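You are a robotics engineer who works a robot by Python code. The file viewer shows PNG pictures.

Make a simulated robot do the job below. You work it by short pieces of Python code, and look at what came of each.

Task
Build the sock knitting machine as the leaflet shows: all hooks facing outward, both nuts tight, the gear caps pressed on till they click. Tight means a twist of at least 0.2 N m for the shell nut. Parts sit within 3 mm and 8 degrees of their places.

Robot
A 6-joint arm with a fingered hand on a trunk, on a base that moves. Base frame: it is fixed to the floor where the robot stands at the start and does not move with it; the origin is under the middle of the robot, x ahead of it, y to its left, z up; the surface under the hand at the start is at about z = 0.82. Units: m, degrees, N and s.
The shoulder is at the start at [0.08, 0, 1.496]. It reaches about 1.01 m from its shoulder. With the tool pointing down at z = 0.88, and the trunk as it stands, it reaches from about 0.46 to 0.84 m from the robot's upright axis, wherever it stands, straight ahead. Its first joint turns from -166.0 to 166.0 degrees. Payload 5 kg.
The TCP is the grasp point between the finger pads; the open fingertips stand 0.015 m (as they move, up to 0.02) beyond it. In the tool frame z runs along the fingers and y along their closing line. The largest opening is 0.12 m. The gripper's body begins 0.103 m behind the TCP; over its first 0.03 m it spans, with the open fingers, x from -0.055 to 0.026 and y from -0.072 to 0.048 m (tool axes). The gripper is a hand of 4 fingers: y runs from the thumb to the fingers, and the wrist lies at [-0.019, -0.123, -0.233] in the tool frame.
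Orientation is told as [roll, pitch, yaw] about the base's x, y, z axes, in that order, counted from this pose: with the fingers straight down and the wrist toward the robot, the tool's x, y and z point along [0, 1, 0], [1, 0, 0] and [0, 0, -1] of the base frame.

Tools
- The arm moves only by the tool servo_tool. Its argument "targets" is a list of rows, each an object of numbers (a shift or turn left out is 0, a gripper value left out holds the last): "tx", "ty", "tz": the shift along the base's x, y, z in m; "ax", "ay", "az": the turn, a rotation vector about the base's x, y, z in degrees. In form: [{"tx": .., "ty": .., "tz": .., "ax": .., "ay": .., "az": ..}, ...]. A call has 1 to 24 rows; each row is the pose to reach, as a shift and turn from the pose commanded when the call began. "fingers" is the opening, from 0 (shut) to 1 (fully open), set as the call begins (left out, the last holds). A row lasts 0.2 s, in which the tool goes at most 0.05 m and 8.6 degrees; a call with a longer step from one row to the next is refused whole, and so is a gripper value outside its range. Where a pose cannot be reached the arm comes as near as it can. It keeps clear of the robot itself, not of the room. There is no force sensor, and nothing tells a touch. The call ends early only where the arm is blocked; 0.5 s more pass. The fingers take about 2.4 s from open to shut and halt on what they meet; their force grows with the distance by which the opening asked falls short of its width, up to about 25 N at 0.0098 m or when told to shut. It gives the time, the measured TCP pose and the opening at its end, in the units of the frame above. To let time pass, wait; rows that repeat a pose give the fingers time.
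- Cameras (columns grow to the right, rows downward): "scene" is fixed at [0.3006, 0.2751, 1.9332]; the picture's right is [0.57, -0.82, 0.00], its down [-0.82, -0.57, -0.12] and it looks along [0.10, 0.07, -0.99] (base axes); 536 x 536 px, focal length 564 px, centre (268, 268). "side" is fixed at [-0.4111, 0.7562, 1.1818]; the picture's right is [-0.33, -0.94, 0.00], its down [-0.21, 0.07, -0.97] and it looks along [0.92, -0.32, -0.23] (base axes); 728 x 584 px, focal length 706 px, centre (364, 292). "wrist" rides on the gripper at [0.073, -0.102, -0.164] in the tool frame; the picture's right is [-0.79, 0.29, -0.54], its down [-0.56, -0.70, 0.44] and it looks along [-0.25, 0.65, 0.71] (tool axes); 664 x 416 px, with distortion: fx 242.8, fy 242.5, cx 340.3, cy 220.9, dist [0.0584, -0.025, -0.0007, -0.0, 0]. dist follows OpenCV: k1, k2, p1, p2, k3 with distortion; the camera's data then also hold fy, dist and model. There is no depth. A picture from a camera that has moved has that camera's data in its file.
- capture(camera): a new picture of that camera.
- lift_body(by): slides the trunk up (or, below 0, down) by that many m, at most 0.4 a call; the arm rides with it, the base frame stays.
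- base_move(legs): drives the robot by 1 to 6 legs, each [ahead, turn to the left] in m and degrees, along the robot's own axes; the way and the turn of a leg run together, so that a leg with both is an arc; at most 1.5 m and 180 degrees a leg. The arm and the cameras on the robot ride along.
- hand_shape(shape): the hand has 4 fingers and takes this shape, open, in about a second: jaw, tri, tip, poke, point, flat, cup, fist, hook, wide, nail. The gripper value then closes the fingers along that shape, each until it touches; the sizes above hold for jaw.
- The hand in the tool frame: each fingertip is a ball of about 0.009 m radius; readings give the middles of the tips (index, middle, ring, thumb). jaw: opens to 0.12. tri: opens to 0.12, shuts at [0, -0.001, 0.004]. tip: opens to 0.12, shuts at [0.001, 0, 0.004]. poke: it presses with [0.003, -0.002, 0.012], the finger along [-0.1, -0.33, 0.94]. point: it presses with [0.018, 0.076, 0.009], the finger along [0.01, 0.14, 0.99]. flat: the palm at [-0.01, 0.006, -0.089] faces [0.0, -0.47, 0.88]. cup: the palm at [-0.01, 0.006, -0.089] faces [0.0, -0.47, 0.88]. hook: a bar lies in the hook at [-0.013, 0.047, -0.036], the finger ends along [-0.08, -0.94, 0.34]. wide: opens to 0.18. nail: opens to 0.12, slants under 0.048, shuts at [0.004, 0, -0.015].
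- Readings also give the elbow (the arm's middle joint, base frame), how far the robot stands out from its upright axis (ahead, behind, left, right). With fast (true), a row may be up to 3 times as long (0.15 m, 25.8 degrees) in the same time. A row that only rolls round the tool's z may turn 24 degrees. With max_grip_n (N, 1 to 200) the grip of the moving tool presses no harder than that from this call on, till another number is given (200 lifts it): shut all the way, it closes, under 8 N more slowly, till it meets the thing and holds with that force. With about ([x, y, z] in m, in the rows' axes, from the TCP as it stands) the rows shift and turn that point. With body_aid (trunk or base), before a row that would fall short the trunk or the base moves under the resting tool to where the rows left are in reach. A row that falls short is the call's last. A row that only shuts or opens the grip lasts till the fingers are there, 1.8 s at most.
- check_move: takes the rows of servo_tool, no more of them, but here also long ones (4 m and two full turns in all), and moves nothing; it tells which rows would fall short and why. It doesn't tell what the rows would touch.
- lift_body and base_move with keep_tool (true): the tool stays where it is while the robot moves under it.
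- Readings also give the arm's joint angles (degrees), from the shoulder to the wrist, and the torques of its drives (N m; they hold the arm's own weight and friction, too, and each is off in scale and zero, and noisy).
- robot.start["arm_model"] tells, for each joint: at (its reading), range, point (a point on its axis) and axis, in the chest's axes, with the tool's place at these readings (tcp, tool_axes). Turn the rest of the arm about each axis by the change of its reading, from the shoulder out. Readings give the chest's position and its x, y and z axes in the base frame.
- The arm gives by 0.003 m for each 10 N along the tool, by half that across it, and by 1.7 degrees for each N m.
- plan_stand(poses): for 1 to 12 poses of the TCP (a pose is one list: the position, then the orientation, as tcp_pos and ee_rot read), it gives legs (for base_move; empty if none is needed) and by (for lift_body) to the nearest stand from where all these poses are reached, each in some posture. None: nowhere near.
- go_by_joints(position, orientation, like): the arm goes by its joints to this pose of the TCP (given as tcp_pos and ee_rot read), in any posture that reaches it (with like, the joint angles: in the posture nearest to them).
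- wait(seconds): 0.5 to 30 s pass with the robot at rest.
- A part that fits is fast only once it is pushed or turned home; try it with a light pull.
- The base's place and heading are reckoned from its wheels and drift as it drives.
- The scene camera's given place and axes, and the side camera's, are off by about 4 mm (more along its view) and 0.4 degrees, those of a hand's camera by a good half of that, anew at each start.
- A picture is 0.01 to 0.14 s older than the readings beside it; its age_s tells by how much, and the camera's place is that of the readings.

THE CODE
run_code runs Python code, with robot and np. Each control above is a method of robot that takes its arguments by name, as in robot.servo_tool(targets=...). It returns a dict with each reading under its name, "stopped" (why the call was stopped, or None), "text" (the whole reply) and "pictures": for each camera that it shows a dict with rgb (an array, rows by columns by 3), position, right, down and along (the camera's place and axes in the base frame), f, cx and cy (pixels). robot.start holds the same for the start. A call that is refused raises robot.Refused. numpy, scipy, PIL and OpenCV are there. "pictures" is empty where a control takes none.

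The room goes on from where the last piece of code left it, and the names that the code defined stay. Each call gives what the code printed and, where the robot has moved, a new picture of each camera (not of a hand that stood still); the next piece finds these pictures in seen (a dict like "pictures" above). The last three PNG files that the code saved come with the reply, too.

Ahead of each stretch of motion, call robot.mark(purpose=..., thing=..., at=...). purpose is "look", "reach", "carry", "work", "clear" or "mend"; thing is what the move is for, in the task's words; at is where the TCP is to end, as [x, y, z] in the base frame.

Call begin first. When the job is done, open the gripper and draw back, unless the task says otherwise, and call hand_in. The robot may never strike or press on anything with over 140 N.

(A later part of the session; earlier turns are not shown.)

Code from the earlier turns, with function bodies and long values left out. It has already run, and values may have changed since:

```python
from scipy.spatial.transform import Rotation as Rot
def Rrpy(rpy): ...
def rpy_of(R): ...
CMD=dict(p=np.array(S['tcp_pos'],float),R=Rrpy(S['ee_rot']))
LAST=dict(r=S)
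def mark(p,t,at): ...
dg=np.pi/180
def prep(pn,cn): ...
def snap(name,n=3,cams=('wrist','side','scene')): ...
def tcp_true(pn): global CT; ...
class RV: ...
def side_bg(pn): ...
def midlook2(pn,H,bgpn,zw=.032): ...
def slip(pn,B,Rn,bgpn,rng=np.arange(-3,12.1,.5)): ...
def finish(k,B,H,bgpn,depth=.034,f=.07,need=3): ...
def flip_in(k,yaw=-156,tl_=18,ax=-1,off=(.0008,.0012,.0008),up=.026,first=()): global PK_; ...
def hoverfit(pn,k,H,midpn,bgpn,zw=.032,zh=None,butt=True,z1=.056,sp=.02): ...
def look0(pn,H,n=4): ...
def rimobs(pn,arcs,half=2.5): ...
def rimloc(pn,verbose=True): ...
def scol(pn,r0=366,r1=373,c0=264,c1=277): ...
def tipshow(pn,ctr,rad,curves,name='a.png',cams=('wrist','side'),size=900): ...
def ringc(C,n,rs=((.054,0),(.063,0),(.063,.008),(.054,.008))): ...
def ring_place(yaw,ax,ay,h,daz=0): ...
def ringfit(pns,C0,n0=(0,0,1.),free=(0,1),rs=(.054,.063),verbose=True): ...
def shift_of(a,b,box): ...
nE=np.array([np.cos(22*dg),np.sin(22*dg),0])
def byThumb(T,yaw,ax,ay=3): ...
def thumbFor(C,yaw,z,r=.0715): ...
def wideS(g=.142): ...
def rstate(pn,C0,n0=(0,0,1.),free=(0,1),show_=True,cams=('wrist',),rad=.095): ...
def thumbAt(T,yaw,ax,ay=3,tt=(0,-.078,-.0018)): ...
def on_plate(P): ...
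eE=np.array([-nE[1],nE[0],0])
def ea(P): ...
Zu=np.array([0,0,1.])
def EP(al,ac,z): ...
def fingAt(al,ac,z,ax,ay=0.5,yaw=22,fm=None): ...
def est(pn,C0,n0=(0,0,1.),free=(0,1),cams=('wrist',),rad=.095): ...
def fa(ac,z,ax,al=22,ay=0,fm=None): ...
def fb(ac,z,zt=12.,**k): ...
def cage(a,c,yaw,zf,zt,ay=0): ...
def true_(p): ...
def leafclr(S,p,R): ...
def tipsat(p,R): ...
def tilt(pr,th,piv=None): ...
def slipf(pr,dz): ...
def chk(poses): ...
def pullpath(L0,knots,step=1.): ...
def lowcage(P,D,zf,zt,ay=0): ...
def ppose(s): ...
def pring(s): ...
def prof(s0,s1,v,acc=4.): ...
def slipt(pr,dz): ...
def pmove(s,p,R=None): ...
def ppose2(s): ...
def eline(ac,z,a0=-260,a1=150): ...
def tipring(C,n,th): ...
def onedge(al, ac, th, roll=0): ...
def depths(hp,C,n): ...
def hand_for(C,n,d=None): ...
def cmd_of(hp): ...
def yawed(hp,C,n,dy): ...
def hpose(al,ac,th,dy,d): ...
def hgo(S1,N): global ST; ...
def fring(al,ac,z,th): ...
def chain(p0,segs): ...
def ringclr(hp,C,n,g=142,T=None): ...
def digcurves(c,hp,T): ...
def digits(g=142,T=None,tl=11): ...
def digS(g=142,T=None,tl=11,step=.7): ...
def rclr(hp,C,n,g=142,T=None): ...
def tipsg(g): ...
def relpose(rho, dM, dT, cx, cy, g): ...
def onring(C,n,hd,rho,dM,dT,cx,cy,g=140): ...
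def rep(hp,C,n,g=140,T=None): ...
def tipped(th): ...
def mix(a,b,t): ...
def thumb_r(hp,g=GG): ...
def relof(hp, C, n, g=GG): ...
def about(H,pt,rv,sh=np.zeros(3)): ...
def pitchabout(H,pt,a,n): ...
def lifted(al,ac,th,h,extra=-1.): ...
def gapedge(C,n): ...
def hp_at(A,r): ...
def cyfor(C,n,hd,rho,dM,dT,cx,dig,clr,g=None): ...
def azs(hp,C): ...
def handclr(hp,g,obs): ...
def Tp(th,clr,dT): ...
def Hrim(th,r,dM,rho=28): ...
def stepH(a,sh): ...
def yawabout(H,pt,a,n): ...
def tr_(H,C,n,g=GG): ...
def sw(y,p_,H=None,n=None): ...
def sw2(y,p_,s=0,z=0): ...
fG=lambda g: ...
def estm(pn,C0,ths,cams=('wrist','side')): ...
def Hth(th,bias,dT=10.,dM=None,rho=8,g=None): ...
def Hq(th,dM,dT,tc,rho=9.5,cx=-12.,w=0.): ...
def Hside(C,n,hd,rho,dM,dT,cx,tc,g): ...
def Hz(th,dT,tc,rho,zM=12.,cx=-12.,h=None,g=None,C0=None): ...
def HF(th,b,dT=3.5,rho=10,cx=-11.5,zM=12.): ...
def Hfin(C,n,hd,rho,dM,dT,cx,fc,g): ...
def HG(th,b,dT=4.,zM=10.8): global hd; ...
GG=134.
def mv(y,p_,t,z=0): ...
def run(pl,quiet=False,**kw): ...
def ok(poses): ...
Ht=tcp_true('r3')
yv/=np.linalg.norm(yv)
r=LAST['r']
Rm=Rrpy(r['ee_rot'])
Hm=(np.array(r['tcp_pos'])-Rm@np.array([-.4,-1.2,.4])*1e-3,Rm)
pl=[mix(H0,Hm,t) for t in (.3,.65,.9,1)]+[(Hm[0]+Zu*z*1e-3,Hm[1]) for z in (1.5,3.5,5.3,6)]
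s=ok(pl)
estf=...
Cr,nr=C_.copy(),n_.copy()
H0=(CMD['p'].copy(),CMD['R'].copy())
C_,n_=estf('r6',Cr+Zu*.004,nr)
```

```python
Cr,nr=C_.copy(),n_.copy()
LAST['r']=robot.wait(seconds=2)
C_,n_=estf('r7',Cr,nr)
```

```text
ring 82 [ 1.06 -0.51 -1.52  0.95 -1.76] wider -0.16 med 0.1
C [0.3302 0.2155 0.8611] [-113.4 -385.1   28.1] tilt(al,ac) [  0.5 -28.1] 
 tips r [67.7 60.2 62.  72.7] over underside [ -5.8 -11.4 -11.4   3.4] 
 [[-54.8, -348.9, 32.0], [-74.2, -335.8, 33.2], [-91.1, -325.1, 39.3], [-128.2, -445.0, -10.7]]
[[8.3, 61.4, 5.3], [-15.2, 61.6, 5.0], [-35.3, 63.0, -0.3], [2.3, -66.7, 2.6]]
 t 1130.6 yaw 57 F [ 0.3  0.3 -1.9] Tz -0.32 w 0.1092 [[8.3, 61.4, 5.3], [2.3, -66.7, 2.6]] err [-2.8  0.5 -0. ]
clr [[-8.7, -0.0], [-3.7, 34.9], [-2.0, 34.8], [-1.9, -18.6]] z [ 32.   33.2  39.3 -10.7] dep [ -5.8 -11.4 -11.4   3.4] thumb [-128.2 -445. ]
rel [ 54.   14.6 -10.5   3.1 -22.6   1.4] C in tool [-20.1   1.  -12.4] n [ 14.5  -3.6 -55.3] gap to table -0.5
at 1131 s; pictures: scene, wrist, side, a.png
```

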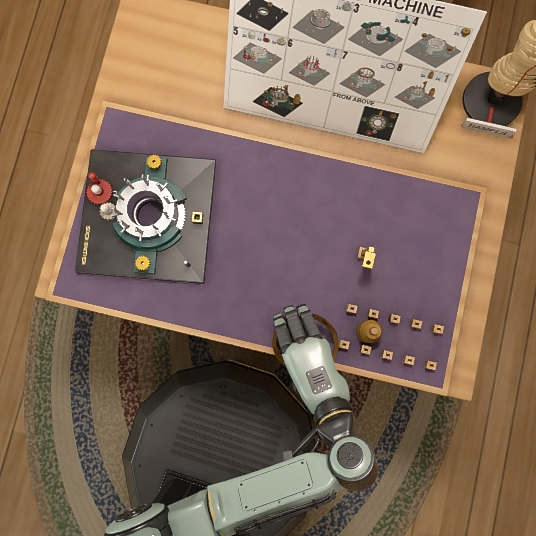

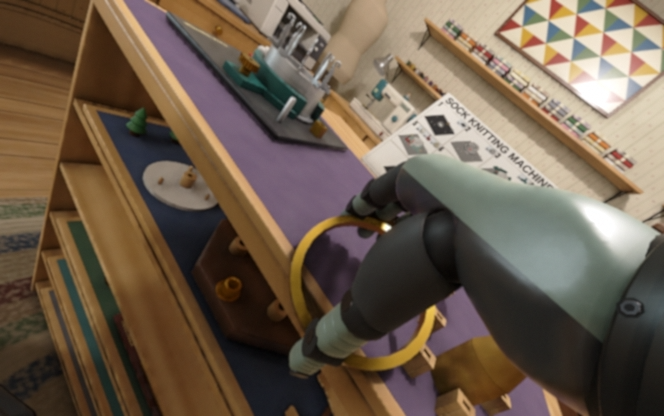

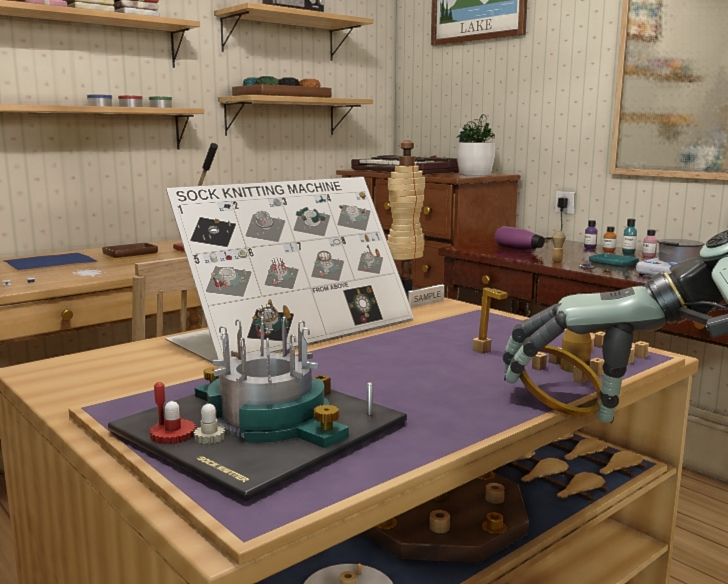

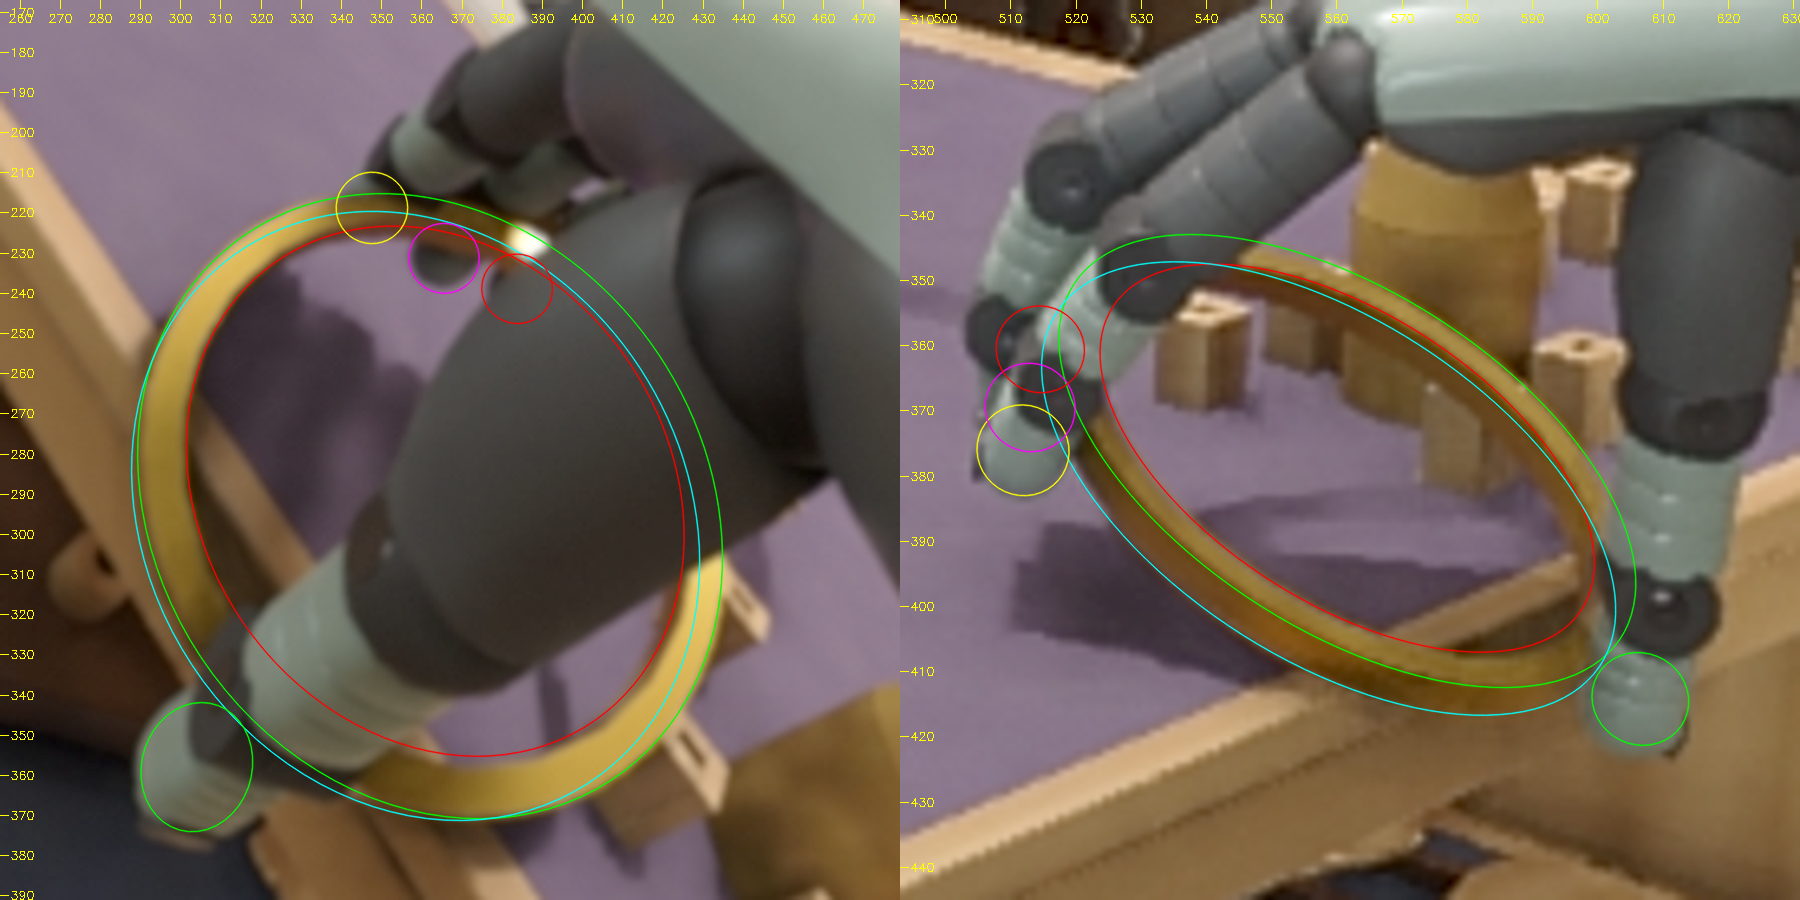

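```python
Cr,nr=C_.copy(),n_.copy();th0=-np.degrees(np.arcsin(nr@nE));Ht=tcp_true('r7');x0=relof(Ht,Cr,nr,GG);H0=(CMD['p'].copy(),CMD['R'].copy())
def cmd_rel(Hx,Ht,H0):
    Q=Hx[1]@Ht[1].T;return H0[0]+(Hx[0]-Ht[0]),Q@H0[1]
x1=np.array([54,9.5,-11,-6,-22,3.2]);pl=[]
for t in (.04,.15,.32,.5,.68,.84,.96,1):
    C,n=tipring(Cr,nr,(th0-19.5)*t);Hx=onring(C,n,*(x0+(x1-x0)*t),GG);pl.append(cmd_rel(Hx,Ht,H0))
print(th0,ea(C),np.round(rpy_of(Hx[1]),1));rep(Hx,C,n,GG);s=ok(pl);print(s)
if 'every' in s:
    run(pl,quiet=True,fingers=.592,max_grip_n=8)
    C_,n_=estf('r8',C,n)
```

```text
29.34497487398349 [-113.4 -380.8   21.9] [ -1.6 -15.7  55.5]
clr [[-7.0, -28.0], [-1.0, 33.4], [-0.4, 31.9], [-2.7, -17.5]] z [ 20.2  20.1  24.6 -15. ] dep [ -6.6 -11.  -10.7  -6. ] thumb [-131.9 -443.5]
every row is in reach
ring 76 [-1.26 -1.87 -1.01  1.38 -0.42] wider -0.03 med 0.15
C [0.3329 0.2153 0.8539] [-114.7 -382.7   20.9] tilt(al,ac) [ -0.5 -20. ] 
 tips r [69.  62.2 64.1 73.8] over underside [ -7.3 -13.4 -10.9  -3.6] 
 [[-55.4, -344.3, 19.5], [-73.4, -331.6, 17.5], [-91.6, -320.1, 24.2], [-129.9, -446.3, -15.3]]
[[7.9, 62.9, 3.3], [-14.0, 62.9, 6.0], [-35.7, 64.3, 0.0], [2.3, -68.0, 3.1]]
 t 1132.4 yaw 56 F [-1.2  1.2  8.2] Tz -0.21 w 0.1101 [[7.9, 62.9, 3.3], [2.3, -68.0, 3.1]] err [-0.9  0.9 -1.5]
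clr [[-8.2, -50.3], [-1.3, 31.8], [-1.1, 32.9], [-2.3, -14.1]] z [ 19.5  17.5  24.2 -15.3] dep [ -7.3 -13.4 -10.9  -3.6] thumb [-129.9 -446.3]
rel [ 54.3   9.1 -11.6  -3.2 -22.8   1.2] C in tool [-20.7   0.9 -14.7] n [  9.1  -1.9 -56.5] gap to table -0.8
at 1132 s; pictures: scene, wrist, side, a.png
```

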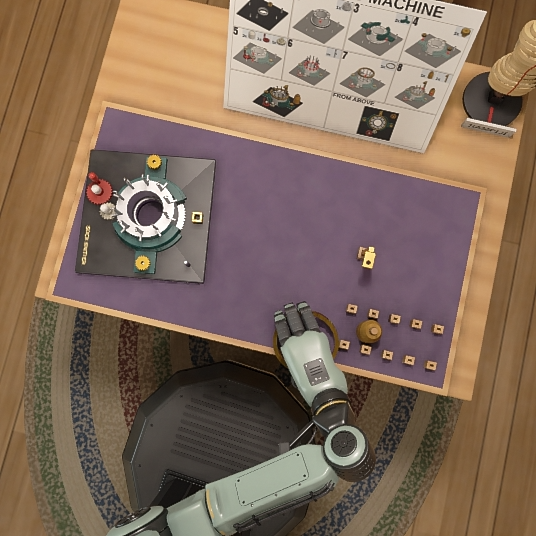

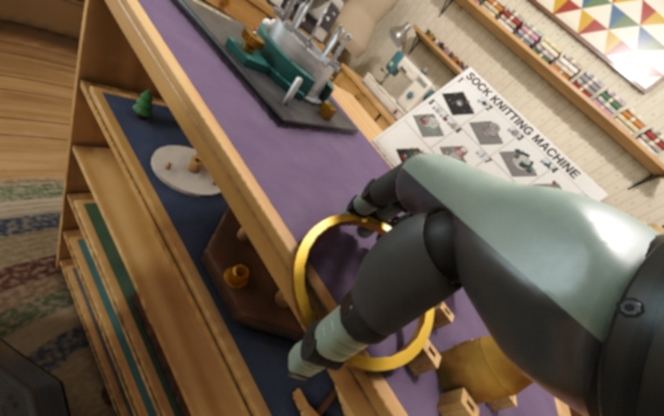

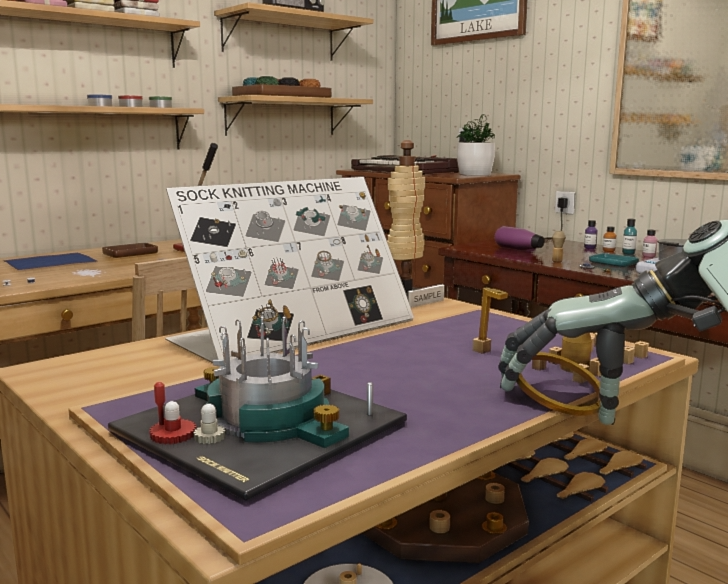

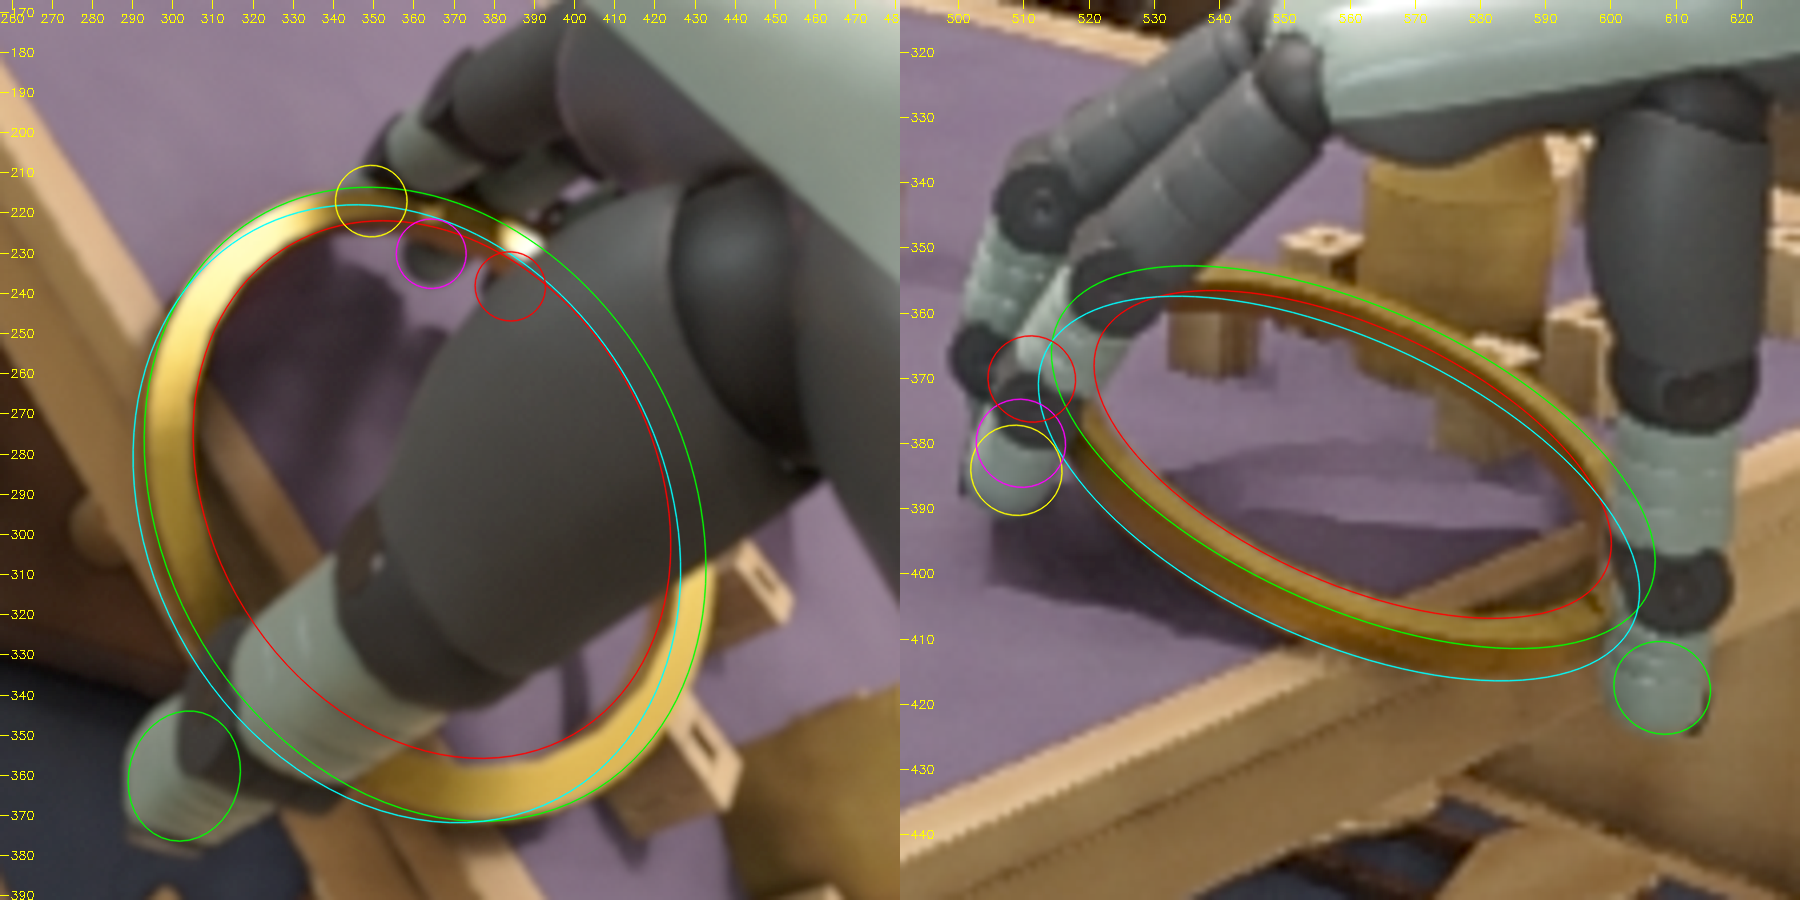

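```python
def stage(pn0,pn,dx,ts=(.08,.28,.55,.8,.96,1),dth=0,**kw):
    global Cr,nr,C_,n_
    Cr,nr=C_.copy(),n_.copy();Ht=tcp_true(pn0);x0=relof(Ht,Cr,nr,GG);H0=(CMD['p'].copy(),CMD['R'].copy());pl=[]
    for t in ts:
        C,n=tipring(Cr,nr,-dth*t);Hx=onring(C,n,*(x0+np.array(dx)*t),GG);pl.append(cmd_rel(Hx,Ht,H0))
    s=ok(pl);print(s,np.round(rpy_of(Hx[1]),1))
    if 'every' in s:
        run(pl,quiet=True,**kw);C_,n_=estf(pn,C,n)
stage('r8','r9',[0,-1,0,-6,6,1.])
```

```text
every row is in reach [ -2.7 -18.   56.1]
ring 64 [ 1.64 -1.37 -1.21  1.31  0.93] wider 0.02 med 0.17
C [0.3346 0.2139 0.8527] [-116.6 -381.7   19.7] tilt(al,ac) [ -2.  -19.6] 
 tips r [70.5 62.2 63.6 74.5] over underside [ -8.1 -11.7  -7.9  -6. ] 
 [[-57.3, -340.3, 19.8], [-76.9, -329.9, 19.1], [-95.7, -319.8, 26.1], [-132.8, -444.9, -18.9]]
[[8.0, 65.3, 5.0], [-14.0, 62.9, 6.0], [-35.6, 63.0, -0.4], [3.6, -69.3, 2.4]]
 t 1133.8 yaw 56 F [-7.6 -1.2  6.4] Tz -0.12 w 0.1163 [[8.0, 65.3, 5.0], [3.6, -69.3, 2.4]] err [ 3.2  0.6 -3.3]
clr [[-7.6, -35.3], [-2.5, 29.6], [-3.4, 30.1], [-1.5, -16.0]] z [ 19.8  19.1  26.1 -18.9] dep [ -8.1 -11.7  -7.9  -6. ] thumb [-132.8 -444.9]
rel [ 54.4   6.8  -9.7  -6.3 -20.6   1.1] C in tool [-19.    1.1 -14.4] n [  6.7  -0.  -56.9] gap to table -3.8
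at 1134 s; pictures: scene, wrist, side, a.png
```

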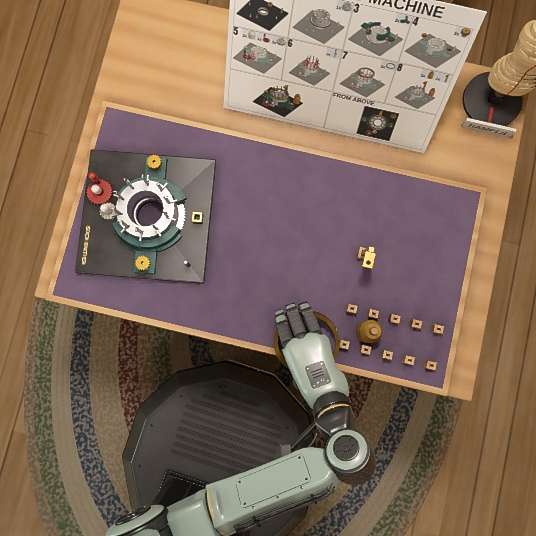

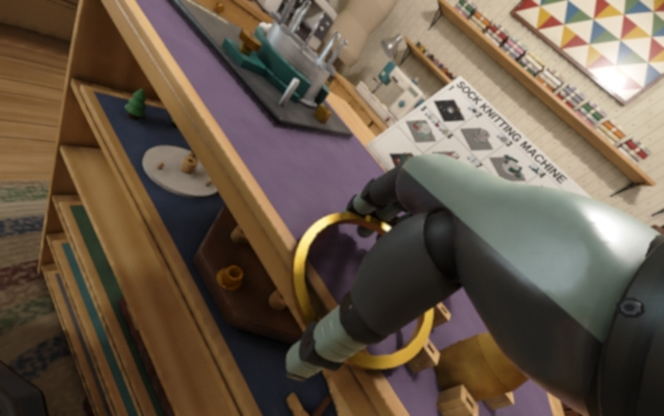

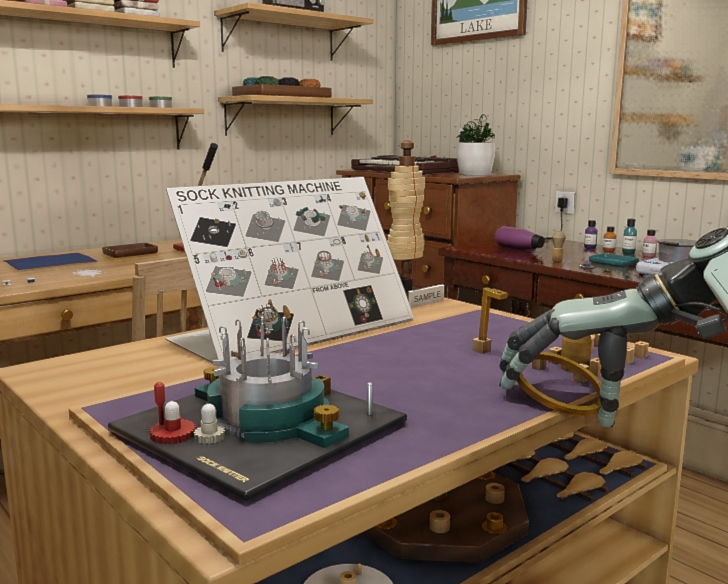

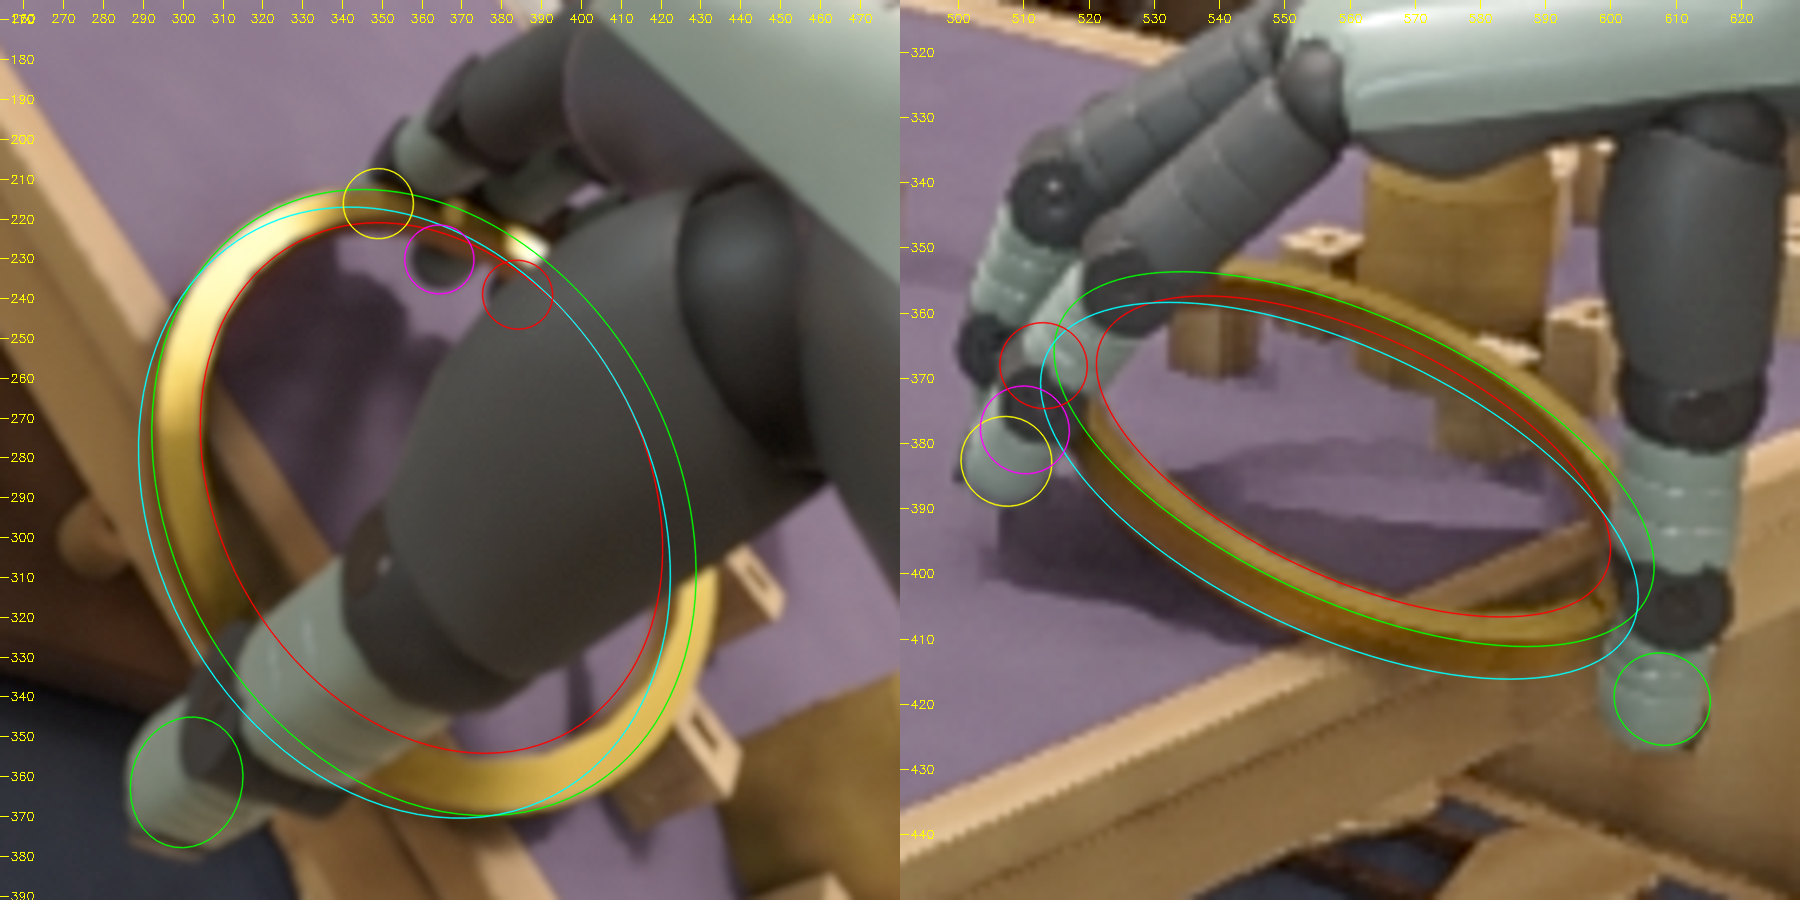

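```python
def bestfit(pn,C0,n0,cams=('wrist','side'),N=14,sd=(1.5,1.5,1.5,1.5,1.5)):
    import io,contextlib
    rs=np.random.RandomState(1);res=[]
    for i in range(N):
        x=rs.randn(5)*sd*(i>0);c=C0+x[:3]*1e-3;n=Rot.from_rotvec([x[3]*dg,x[4]*dg,0]).apply(n0)
        for k in range(2):
            b=io.StringIO()
            try:
                with contextlib.redirect_stdout(b): c,n=ringfit([(pn,cn) for cn in cams],c,n,(0,1,2,3,4))
            except Exception: break
        else:
            s=b.getvalue();med=float(s.split('med')[1]);M=int(s.split()[1]);res.append((med+20/M,M,med,c,n))
    res.sort(key=lambda x:x[0])
    for x in res[:4]: print(x[1:3],ea(x[3]),np.round([x[4]@eE/dg,x[4]@nE/dg],1))
    return res[0][3:]
def estb(pn,C0,n0,**k):
    snap(pn,3);prep(pn,'wrist');C,n=bestfit(pn,C0,n0,**k);return estf(pn,C,n)
c0,n0=onedge(-115,-382.5,21.5);C_,n_=estb('r9',c0,n0)
```

```text
(72, 0.15) [-116.7 -382.    21.4] [ -0.2 -20.9]
(74, 0.16) [-116.7 -382.    21.2] [ -0.4 -20.9]
(73, 0.17) [-116.8 -382.1   21.1] [ -0.5 -20.9]
(73, 0.17) [-116.8 -382.1   21.1] [ -0.5 -21. ]
ring 71 [-0.07 -0.07 -0.35  0.29  0.18] wider 0.01 med 0.17
C [0.3342 0.2136 0.854 ] [-116.8 -382.1   21. ] tilt(al,ac) [ -0.5 -20.8] 
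 tips r [70.7 62.2 63.4 74.8] over underside [ -8.9 -13.1 -10.1  -6.2] 
 [[-57.3, -340.3, 19.8], [-76.9, -329.9, 19.1], [-95.7, -319.8, 26.1], [-132.8, -444.9, -18.9]]
[[8.0, 65.3, 5.0], [-14.0, 62.9, 6.0], [-35.6, 63.0, -0.4], [3.6, -69.3, 2.4]]
 t 1133.8 yaw 56 F [-7.6 -1.2  6.4] Tz -0.12 w 0.1163 [[8.0, 65.3, 5.0], [3.6, -69.3, 2.4]] err [ 3.2  0.6 -3.3]
clr [[-7.9, -34.4], [-1.6, 34.9], [-2.3, 29.4], [-1.6, -13.9]] z [ 19.8  19.1  26.1 -18.9] dep [ -8.9 -13.1 -10.1  -6.2] thumb [-132.8 -444.9]
rel [ 54.2   8.7 -11.2  -6.7 -21.1   1.2] C in tool [-19.    1.1 -15.8] n [  8.6  -0.3 -56.6] gap to table -2.0
at 1134 s; pictures: a.png
```

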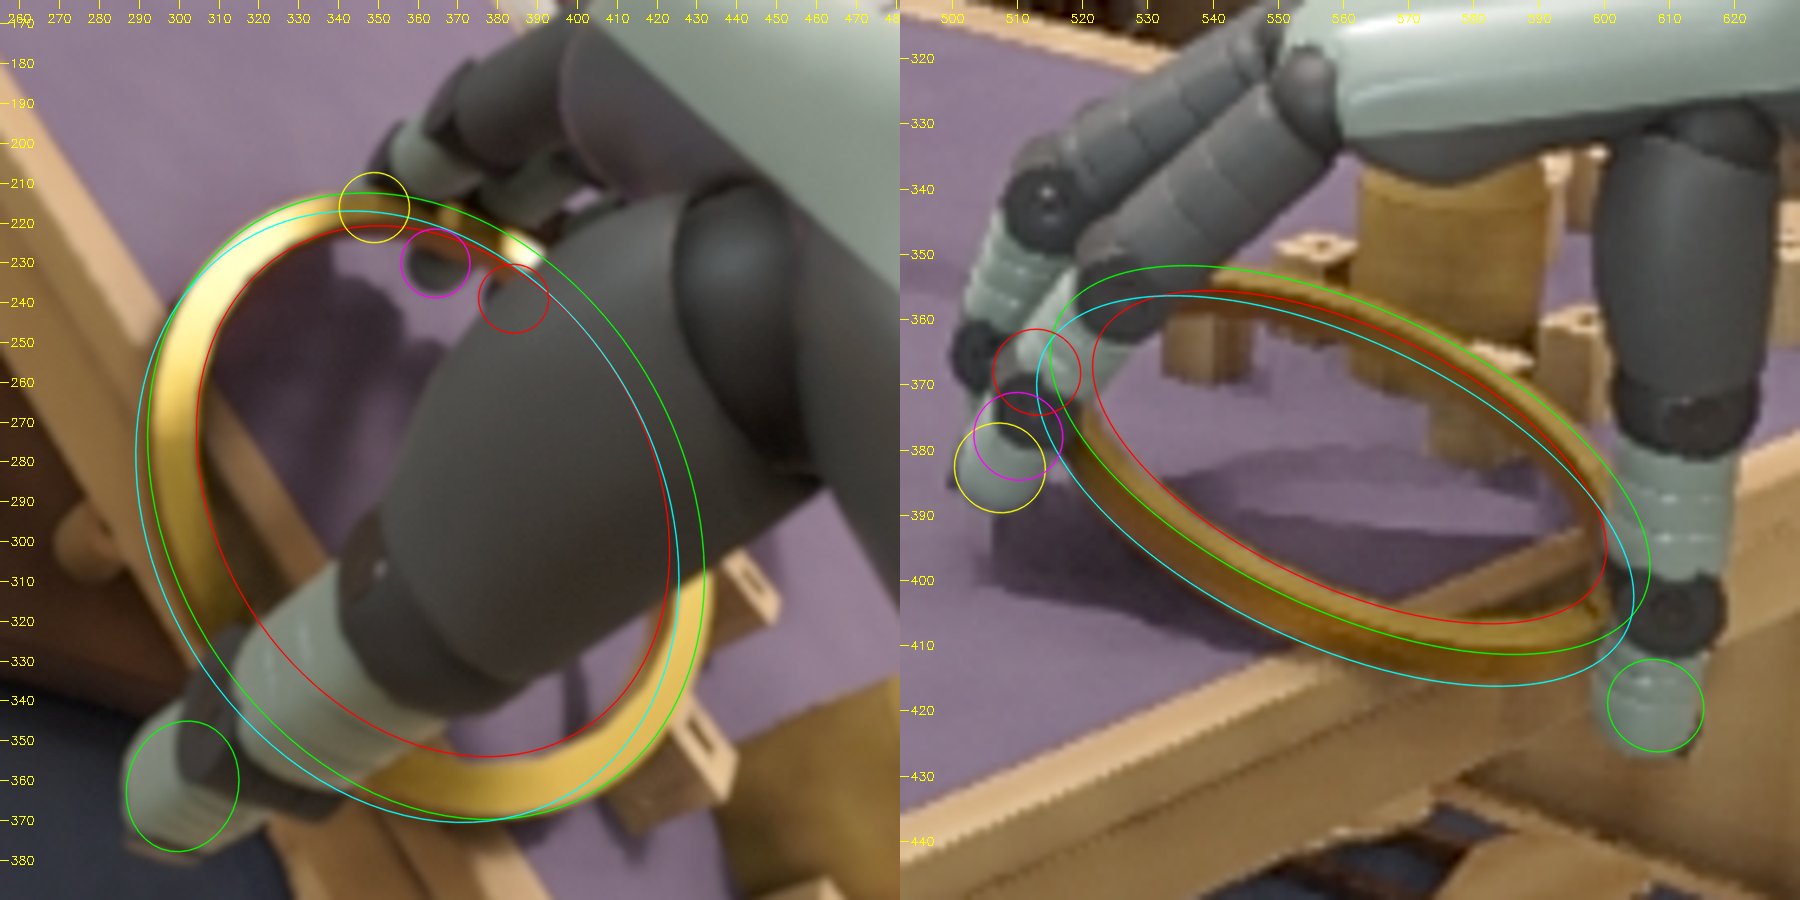

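```python
def stage(pn0,pn,dx,ts=(.08,.28,.55,.8,.96,1),dth=0,fast=(5,),**kw):
    global Cr,nr,C_,n_
    Cr,nr=C_.copy(),n_.copy();Ht=tcp_true(pn0);x0=relof(Ht,Cr,nr,GG);H0=(CMD['p'].copy(),CMD['R'].copy());pl=[]
    for i,t in enumerate(ts):
        w=np.ones(6)*t;w[list(fast)]=min(1,(i+1)/2)
        C,n=tipring(Cr,nr,-dth*t);Hx=onring(C,n,*(x0+np.array(dx)*w),GG);pl.append(cmd_rel(Hx,Ht,H0))
    s=ok(pl);print(s,np.round(rpy_of(Hx[1]),1))
    if 'every' in s:
        run(pl,quiet=True,**kw);C_,n_=estb(pn,C,n,N=8)
stage('r9','s0',[0,0,0,-8,2,3.2],fingers=.625)
```

```text
every row is in reach [ -2.8 -21.3  56.6]
(72, 0.18) [-115.  -385.1   20.1] [ -1.9 -19.4]
(70, 0.18) [-115.1 -385.2   19.6] [ -2.3 -18.7]
(69, 0.19) [-115.1 -385.4   19.7] [ -2.1 -18.6]
(69, 0.19) [-115.1 -385.4   19.7] [ -2.2 -18.6]
ring 73 [-0.23 -0.18 -0.22 -0.19  0.59] wider -0.06 med 0.17
C [0.3305 0.2139 0.8529] [-115.1 -385.4   19.9] tilt(al,ac) [ -1.9 -18.8] 
 tips r [71.9 64.7 66.4 75.9] over underside [ -5.2 -10.1  -7.6 -16.8] 
 [[-54.0, -345.3, 22.1], [-74.1, -332.2, 20.6], [-93.6, -321.0, 26.5], [-134.3, -446.2, -28.2]]
[[10.8, 68.7, 2.9], [-13.0, 67.3, 5.1], [-35.7, 67.4, 0.0], [3.9, -69.5, 3.7]]
 t 1135.4 yaw 57 F [-8.2 -3.9  4.4] Tz -0.65 w 0.122 [[10.8, 68.7, 2.9], [3.9, -69.5, 3.7]] err [ 3.5  1.8 -3.1]
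clr [[-6.1, -28.4], [-1.7, 25.1], [-1.4, 28.3], [-1.6, -17.3]] z [ 22.1  20.6  26.5 -28.2] dep [ -5.2 -10.1  -7.6 -16.8] thumb [-134.3 -446.2]
rel [ 55.3   6.5  -9.2 -15.7 -18.8   3.2] C in tool [-16.8   4.4 -18.3] n [  6.4   4.2 -56.8] gap to table -1.4
at 1135 s; pictures: scene, wrist, side, a.png
```

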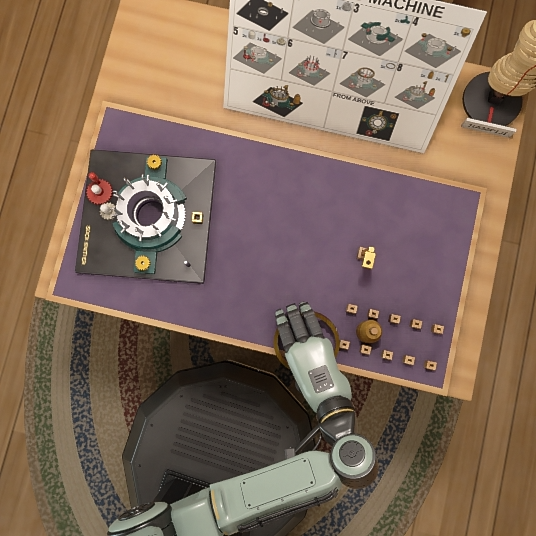

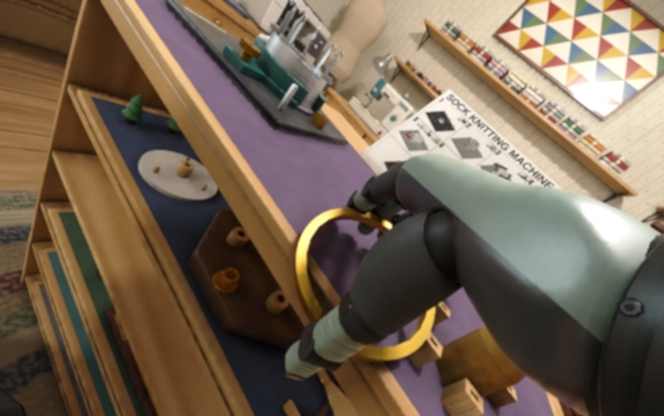

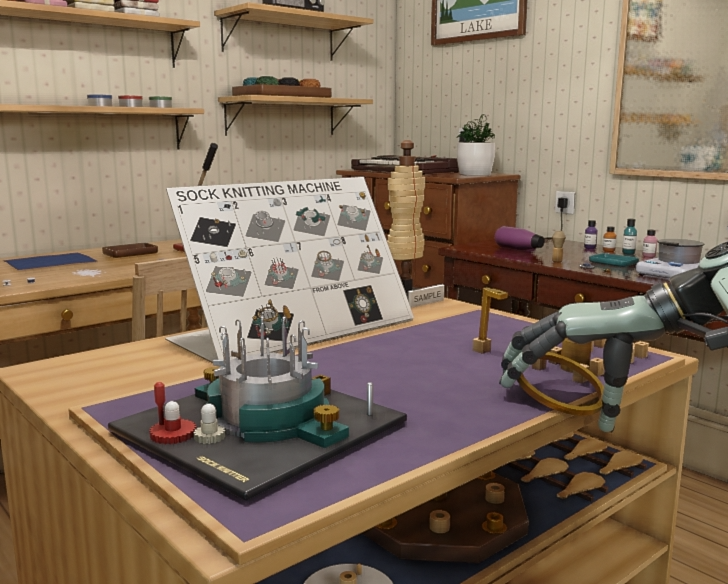

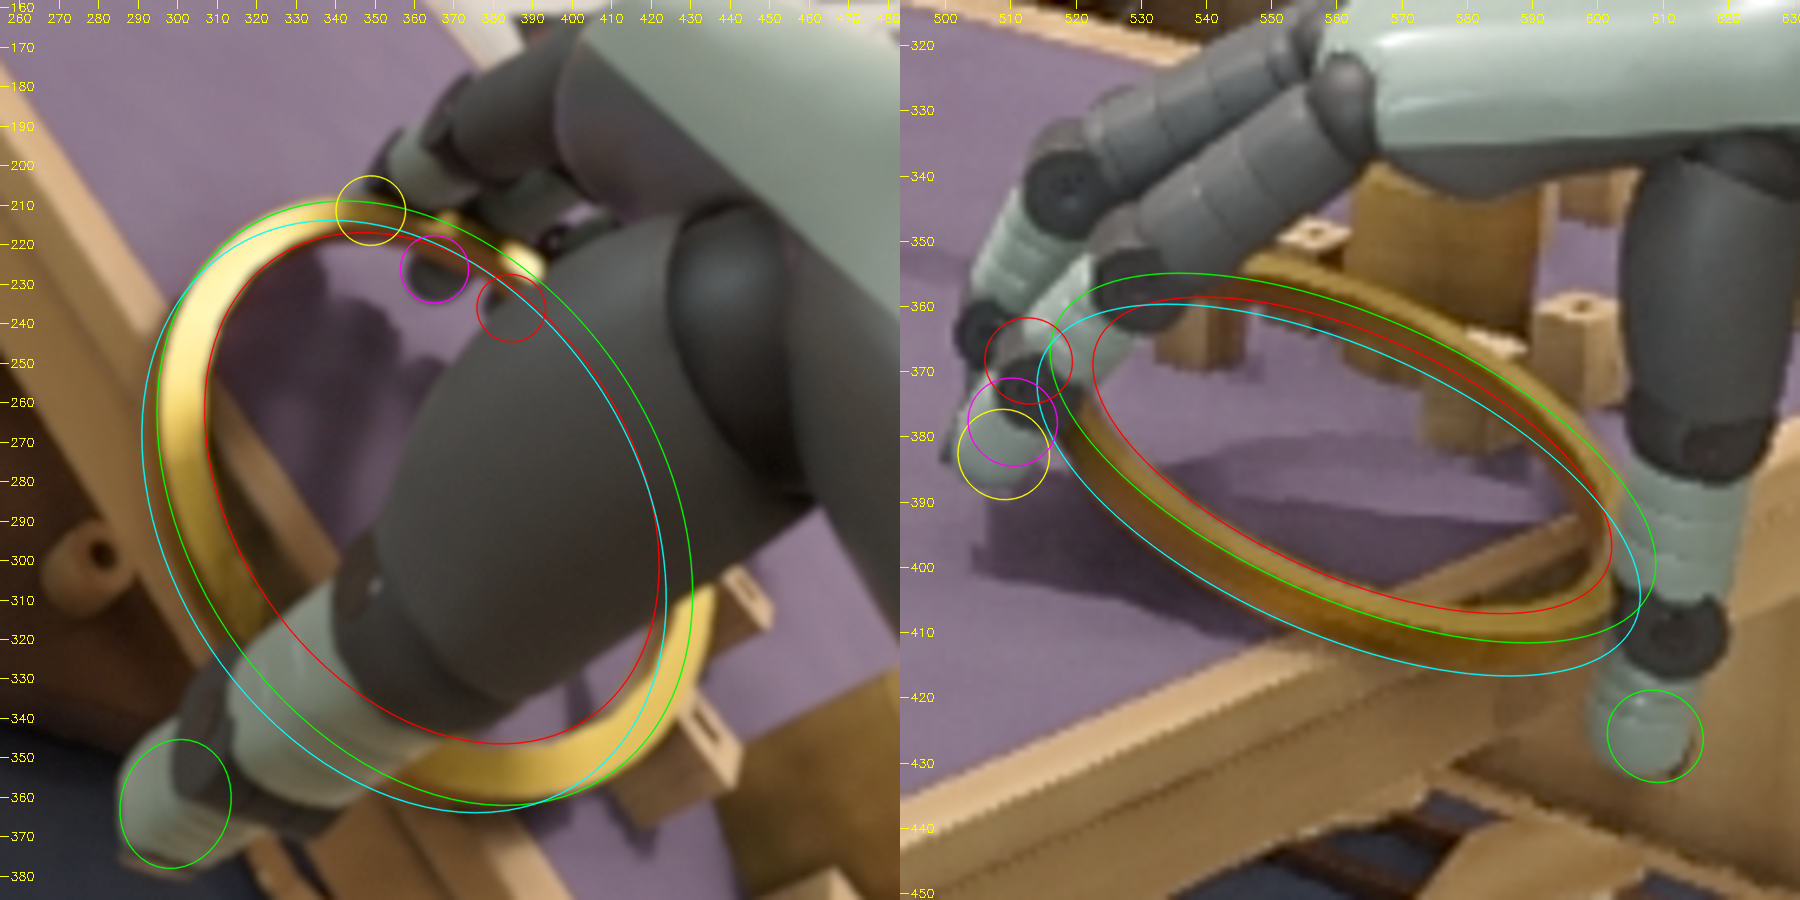

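```python
Cr,nr=onedge(-115.1,-385.3,20);H0=(CMD['p'].copy(),CMD['R'].copy());pm=np.array(LAST['r']['fingertips'])[1]
r=LAST['r'];Rm=Rrpy(r['ee_rot']);Hm=(np.array(r['tcp_pos'])-Rm@np.array([-.4,0,.4])*1e-3,Rm)
Ha=pitchabout(H0,pm,-1.,nr);Hb=pitchabout(Hm,pm,-1.,nr)
pl=[mix(H0,Ha,.5),Ha,mix(Ha,Hb,.2)];s=ok(pl);print(s)
pl2=[mix(Ha,Hb,t) for t in (.55,.85,1)]+[(Hb[0]+Zu*z*1e-3+eE*z*.4e-3,Hb[1]) for z in (1.5,4,6.2,7)]
s2=ok(pl+pl2);print(s2)
if 'every' in s2:
    run(pl,quiet=True)
    run(pl2,quiet=True,fingers=.52,max_grip_n=14)
    C_,n_=estb('s1',Cr+Zu*.006+eE*.003,nr,N=10)
```

```text
every row is in reach
every row is in reach
(77, 0.12) [-117.2 -380.7   25.6] [  0.2 -24.8]
(78, 0.13) [-117.1 -380.7   25.9] [  0.4 -25. ]
(77, 0.13) [-116.9 -380.5   26.3] [  0.6 -25.4]
(74, 0.12) [-117.1 -380.7   25.6] [  0.1 -24.6]
ring 77 [-0.   -0.04  0.24 -0.03 -0.48] wider -0.08 med 0.14
C [0.3357 0.2137 0.8589] [-117.2 -380.7   25.9] tilt(al,ac) [  0.3 -25.2] 
 tips r [70.2 62.7 64.8 73.5] over underside [ -5.7 -11.9 -12.7  -7.9] 
 [[-56.8, -342.6, 28.9], [-76.0, -329.5, 28.5], [-94.2, -317.1, 33.8], [-130.5, -438.7, -20.2]]
[[8.8, 64.9, 3.3], [-14.4, 64.5, 4.8], [-36.7, 66.2, 1.0], [3.5, -65.6, 3.8]]
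 t 1137.9 yaw 57 F [-1.5  2.7  1.5] Tz -0.26 w 0.1092 [[8.8, 64.9, 3.3], [3.5, -65.6, 3.8]] err [-0.4 -0.2 -0.2]
clr [[-7.4, -15.5], [-2.1, 30.7], [0.3, 30.7], [-3.5, -13.7]] z [ 28.9  28.5  33.8 -20.2] dep [ -5.7 -11.9 -12.7  -7.9] thumb [-130.5 -438.7]
rel [ 54.   11.7 -11.   -7.2 -23.1   2.7] C in tool [-20.1   2.7 -17. ] n [ 11.6   0.3 -56.1] gap to table -1.5
at 1138 s; pictures: scene, wrist, side, a.png
```

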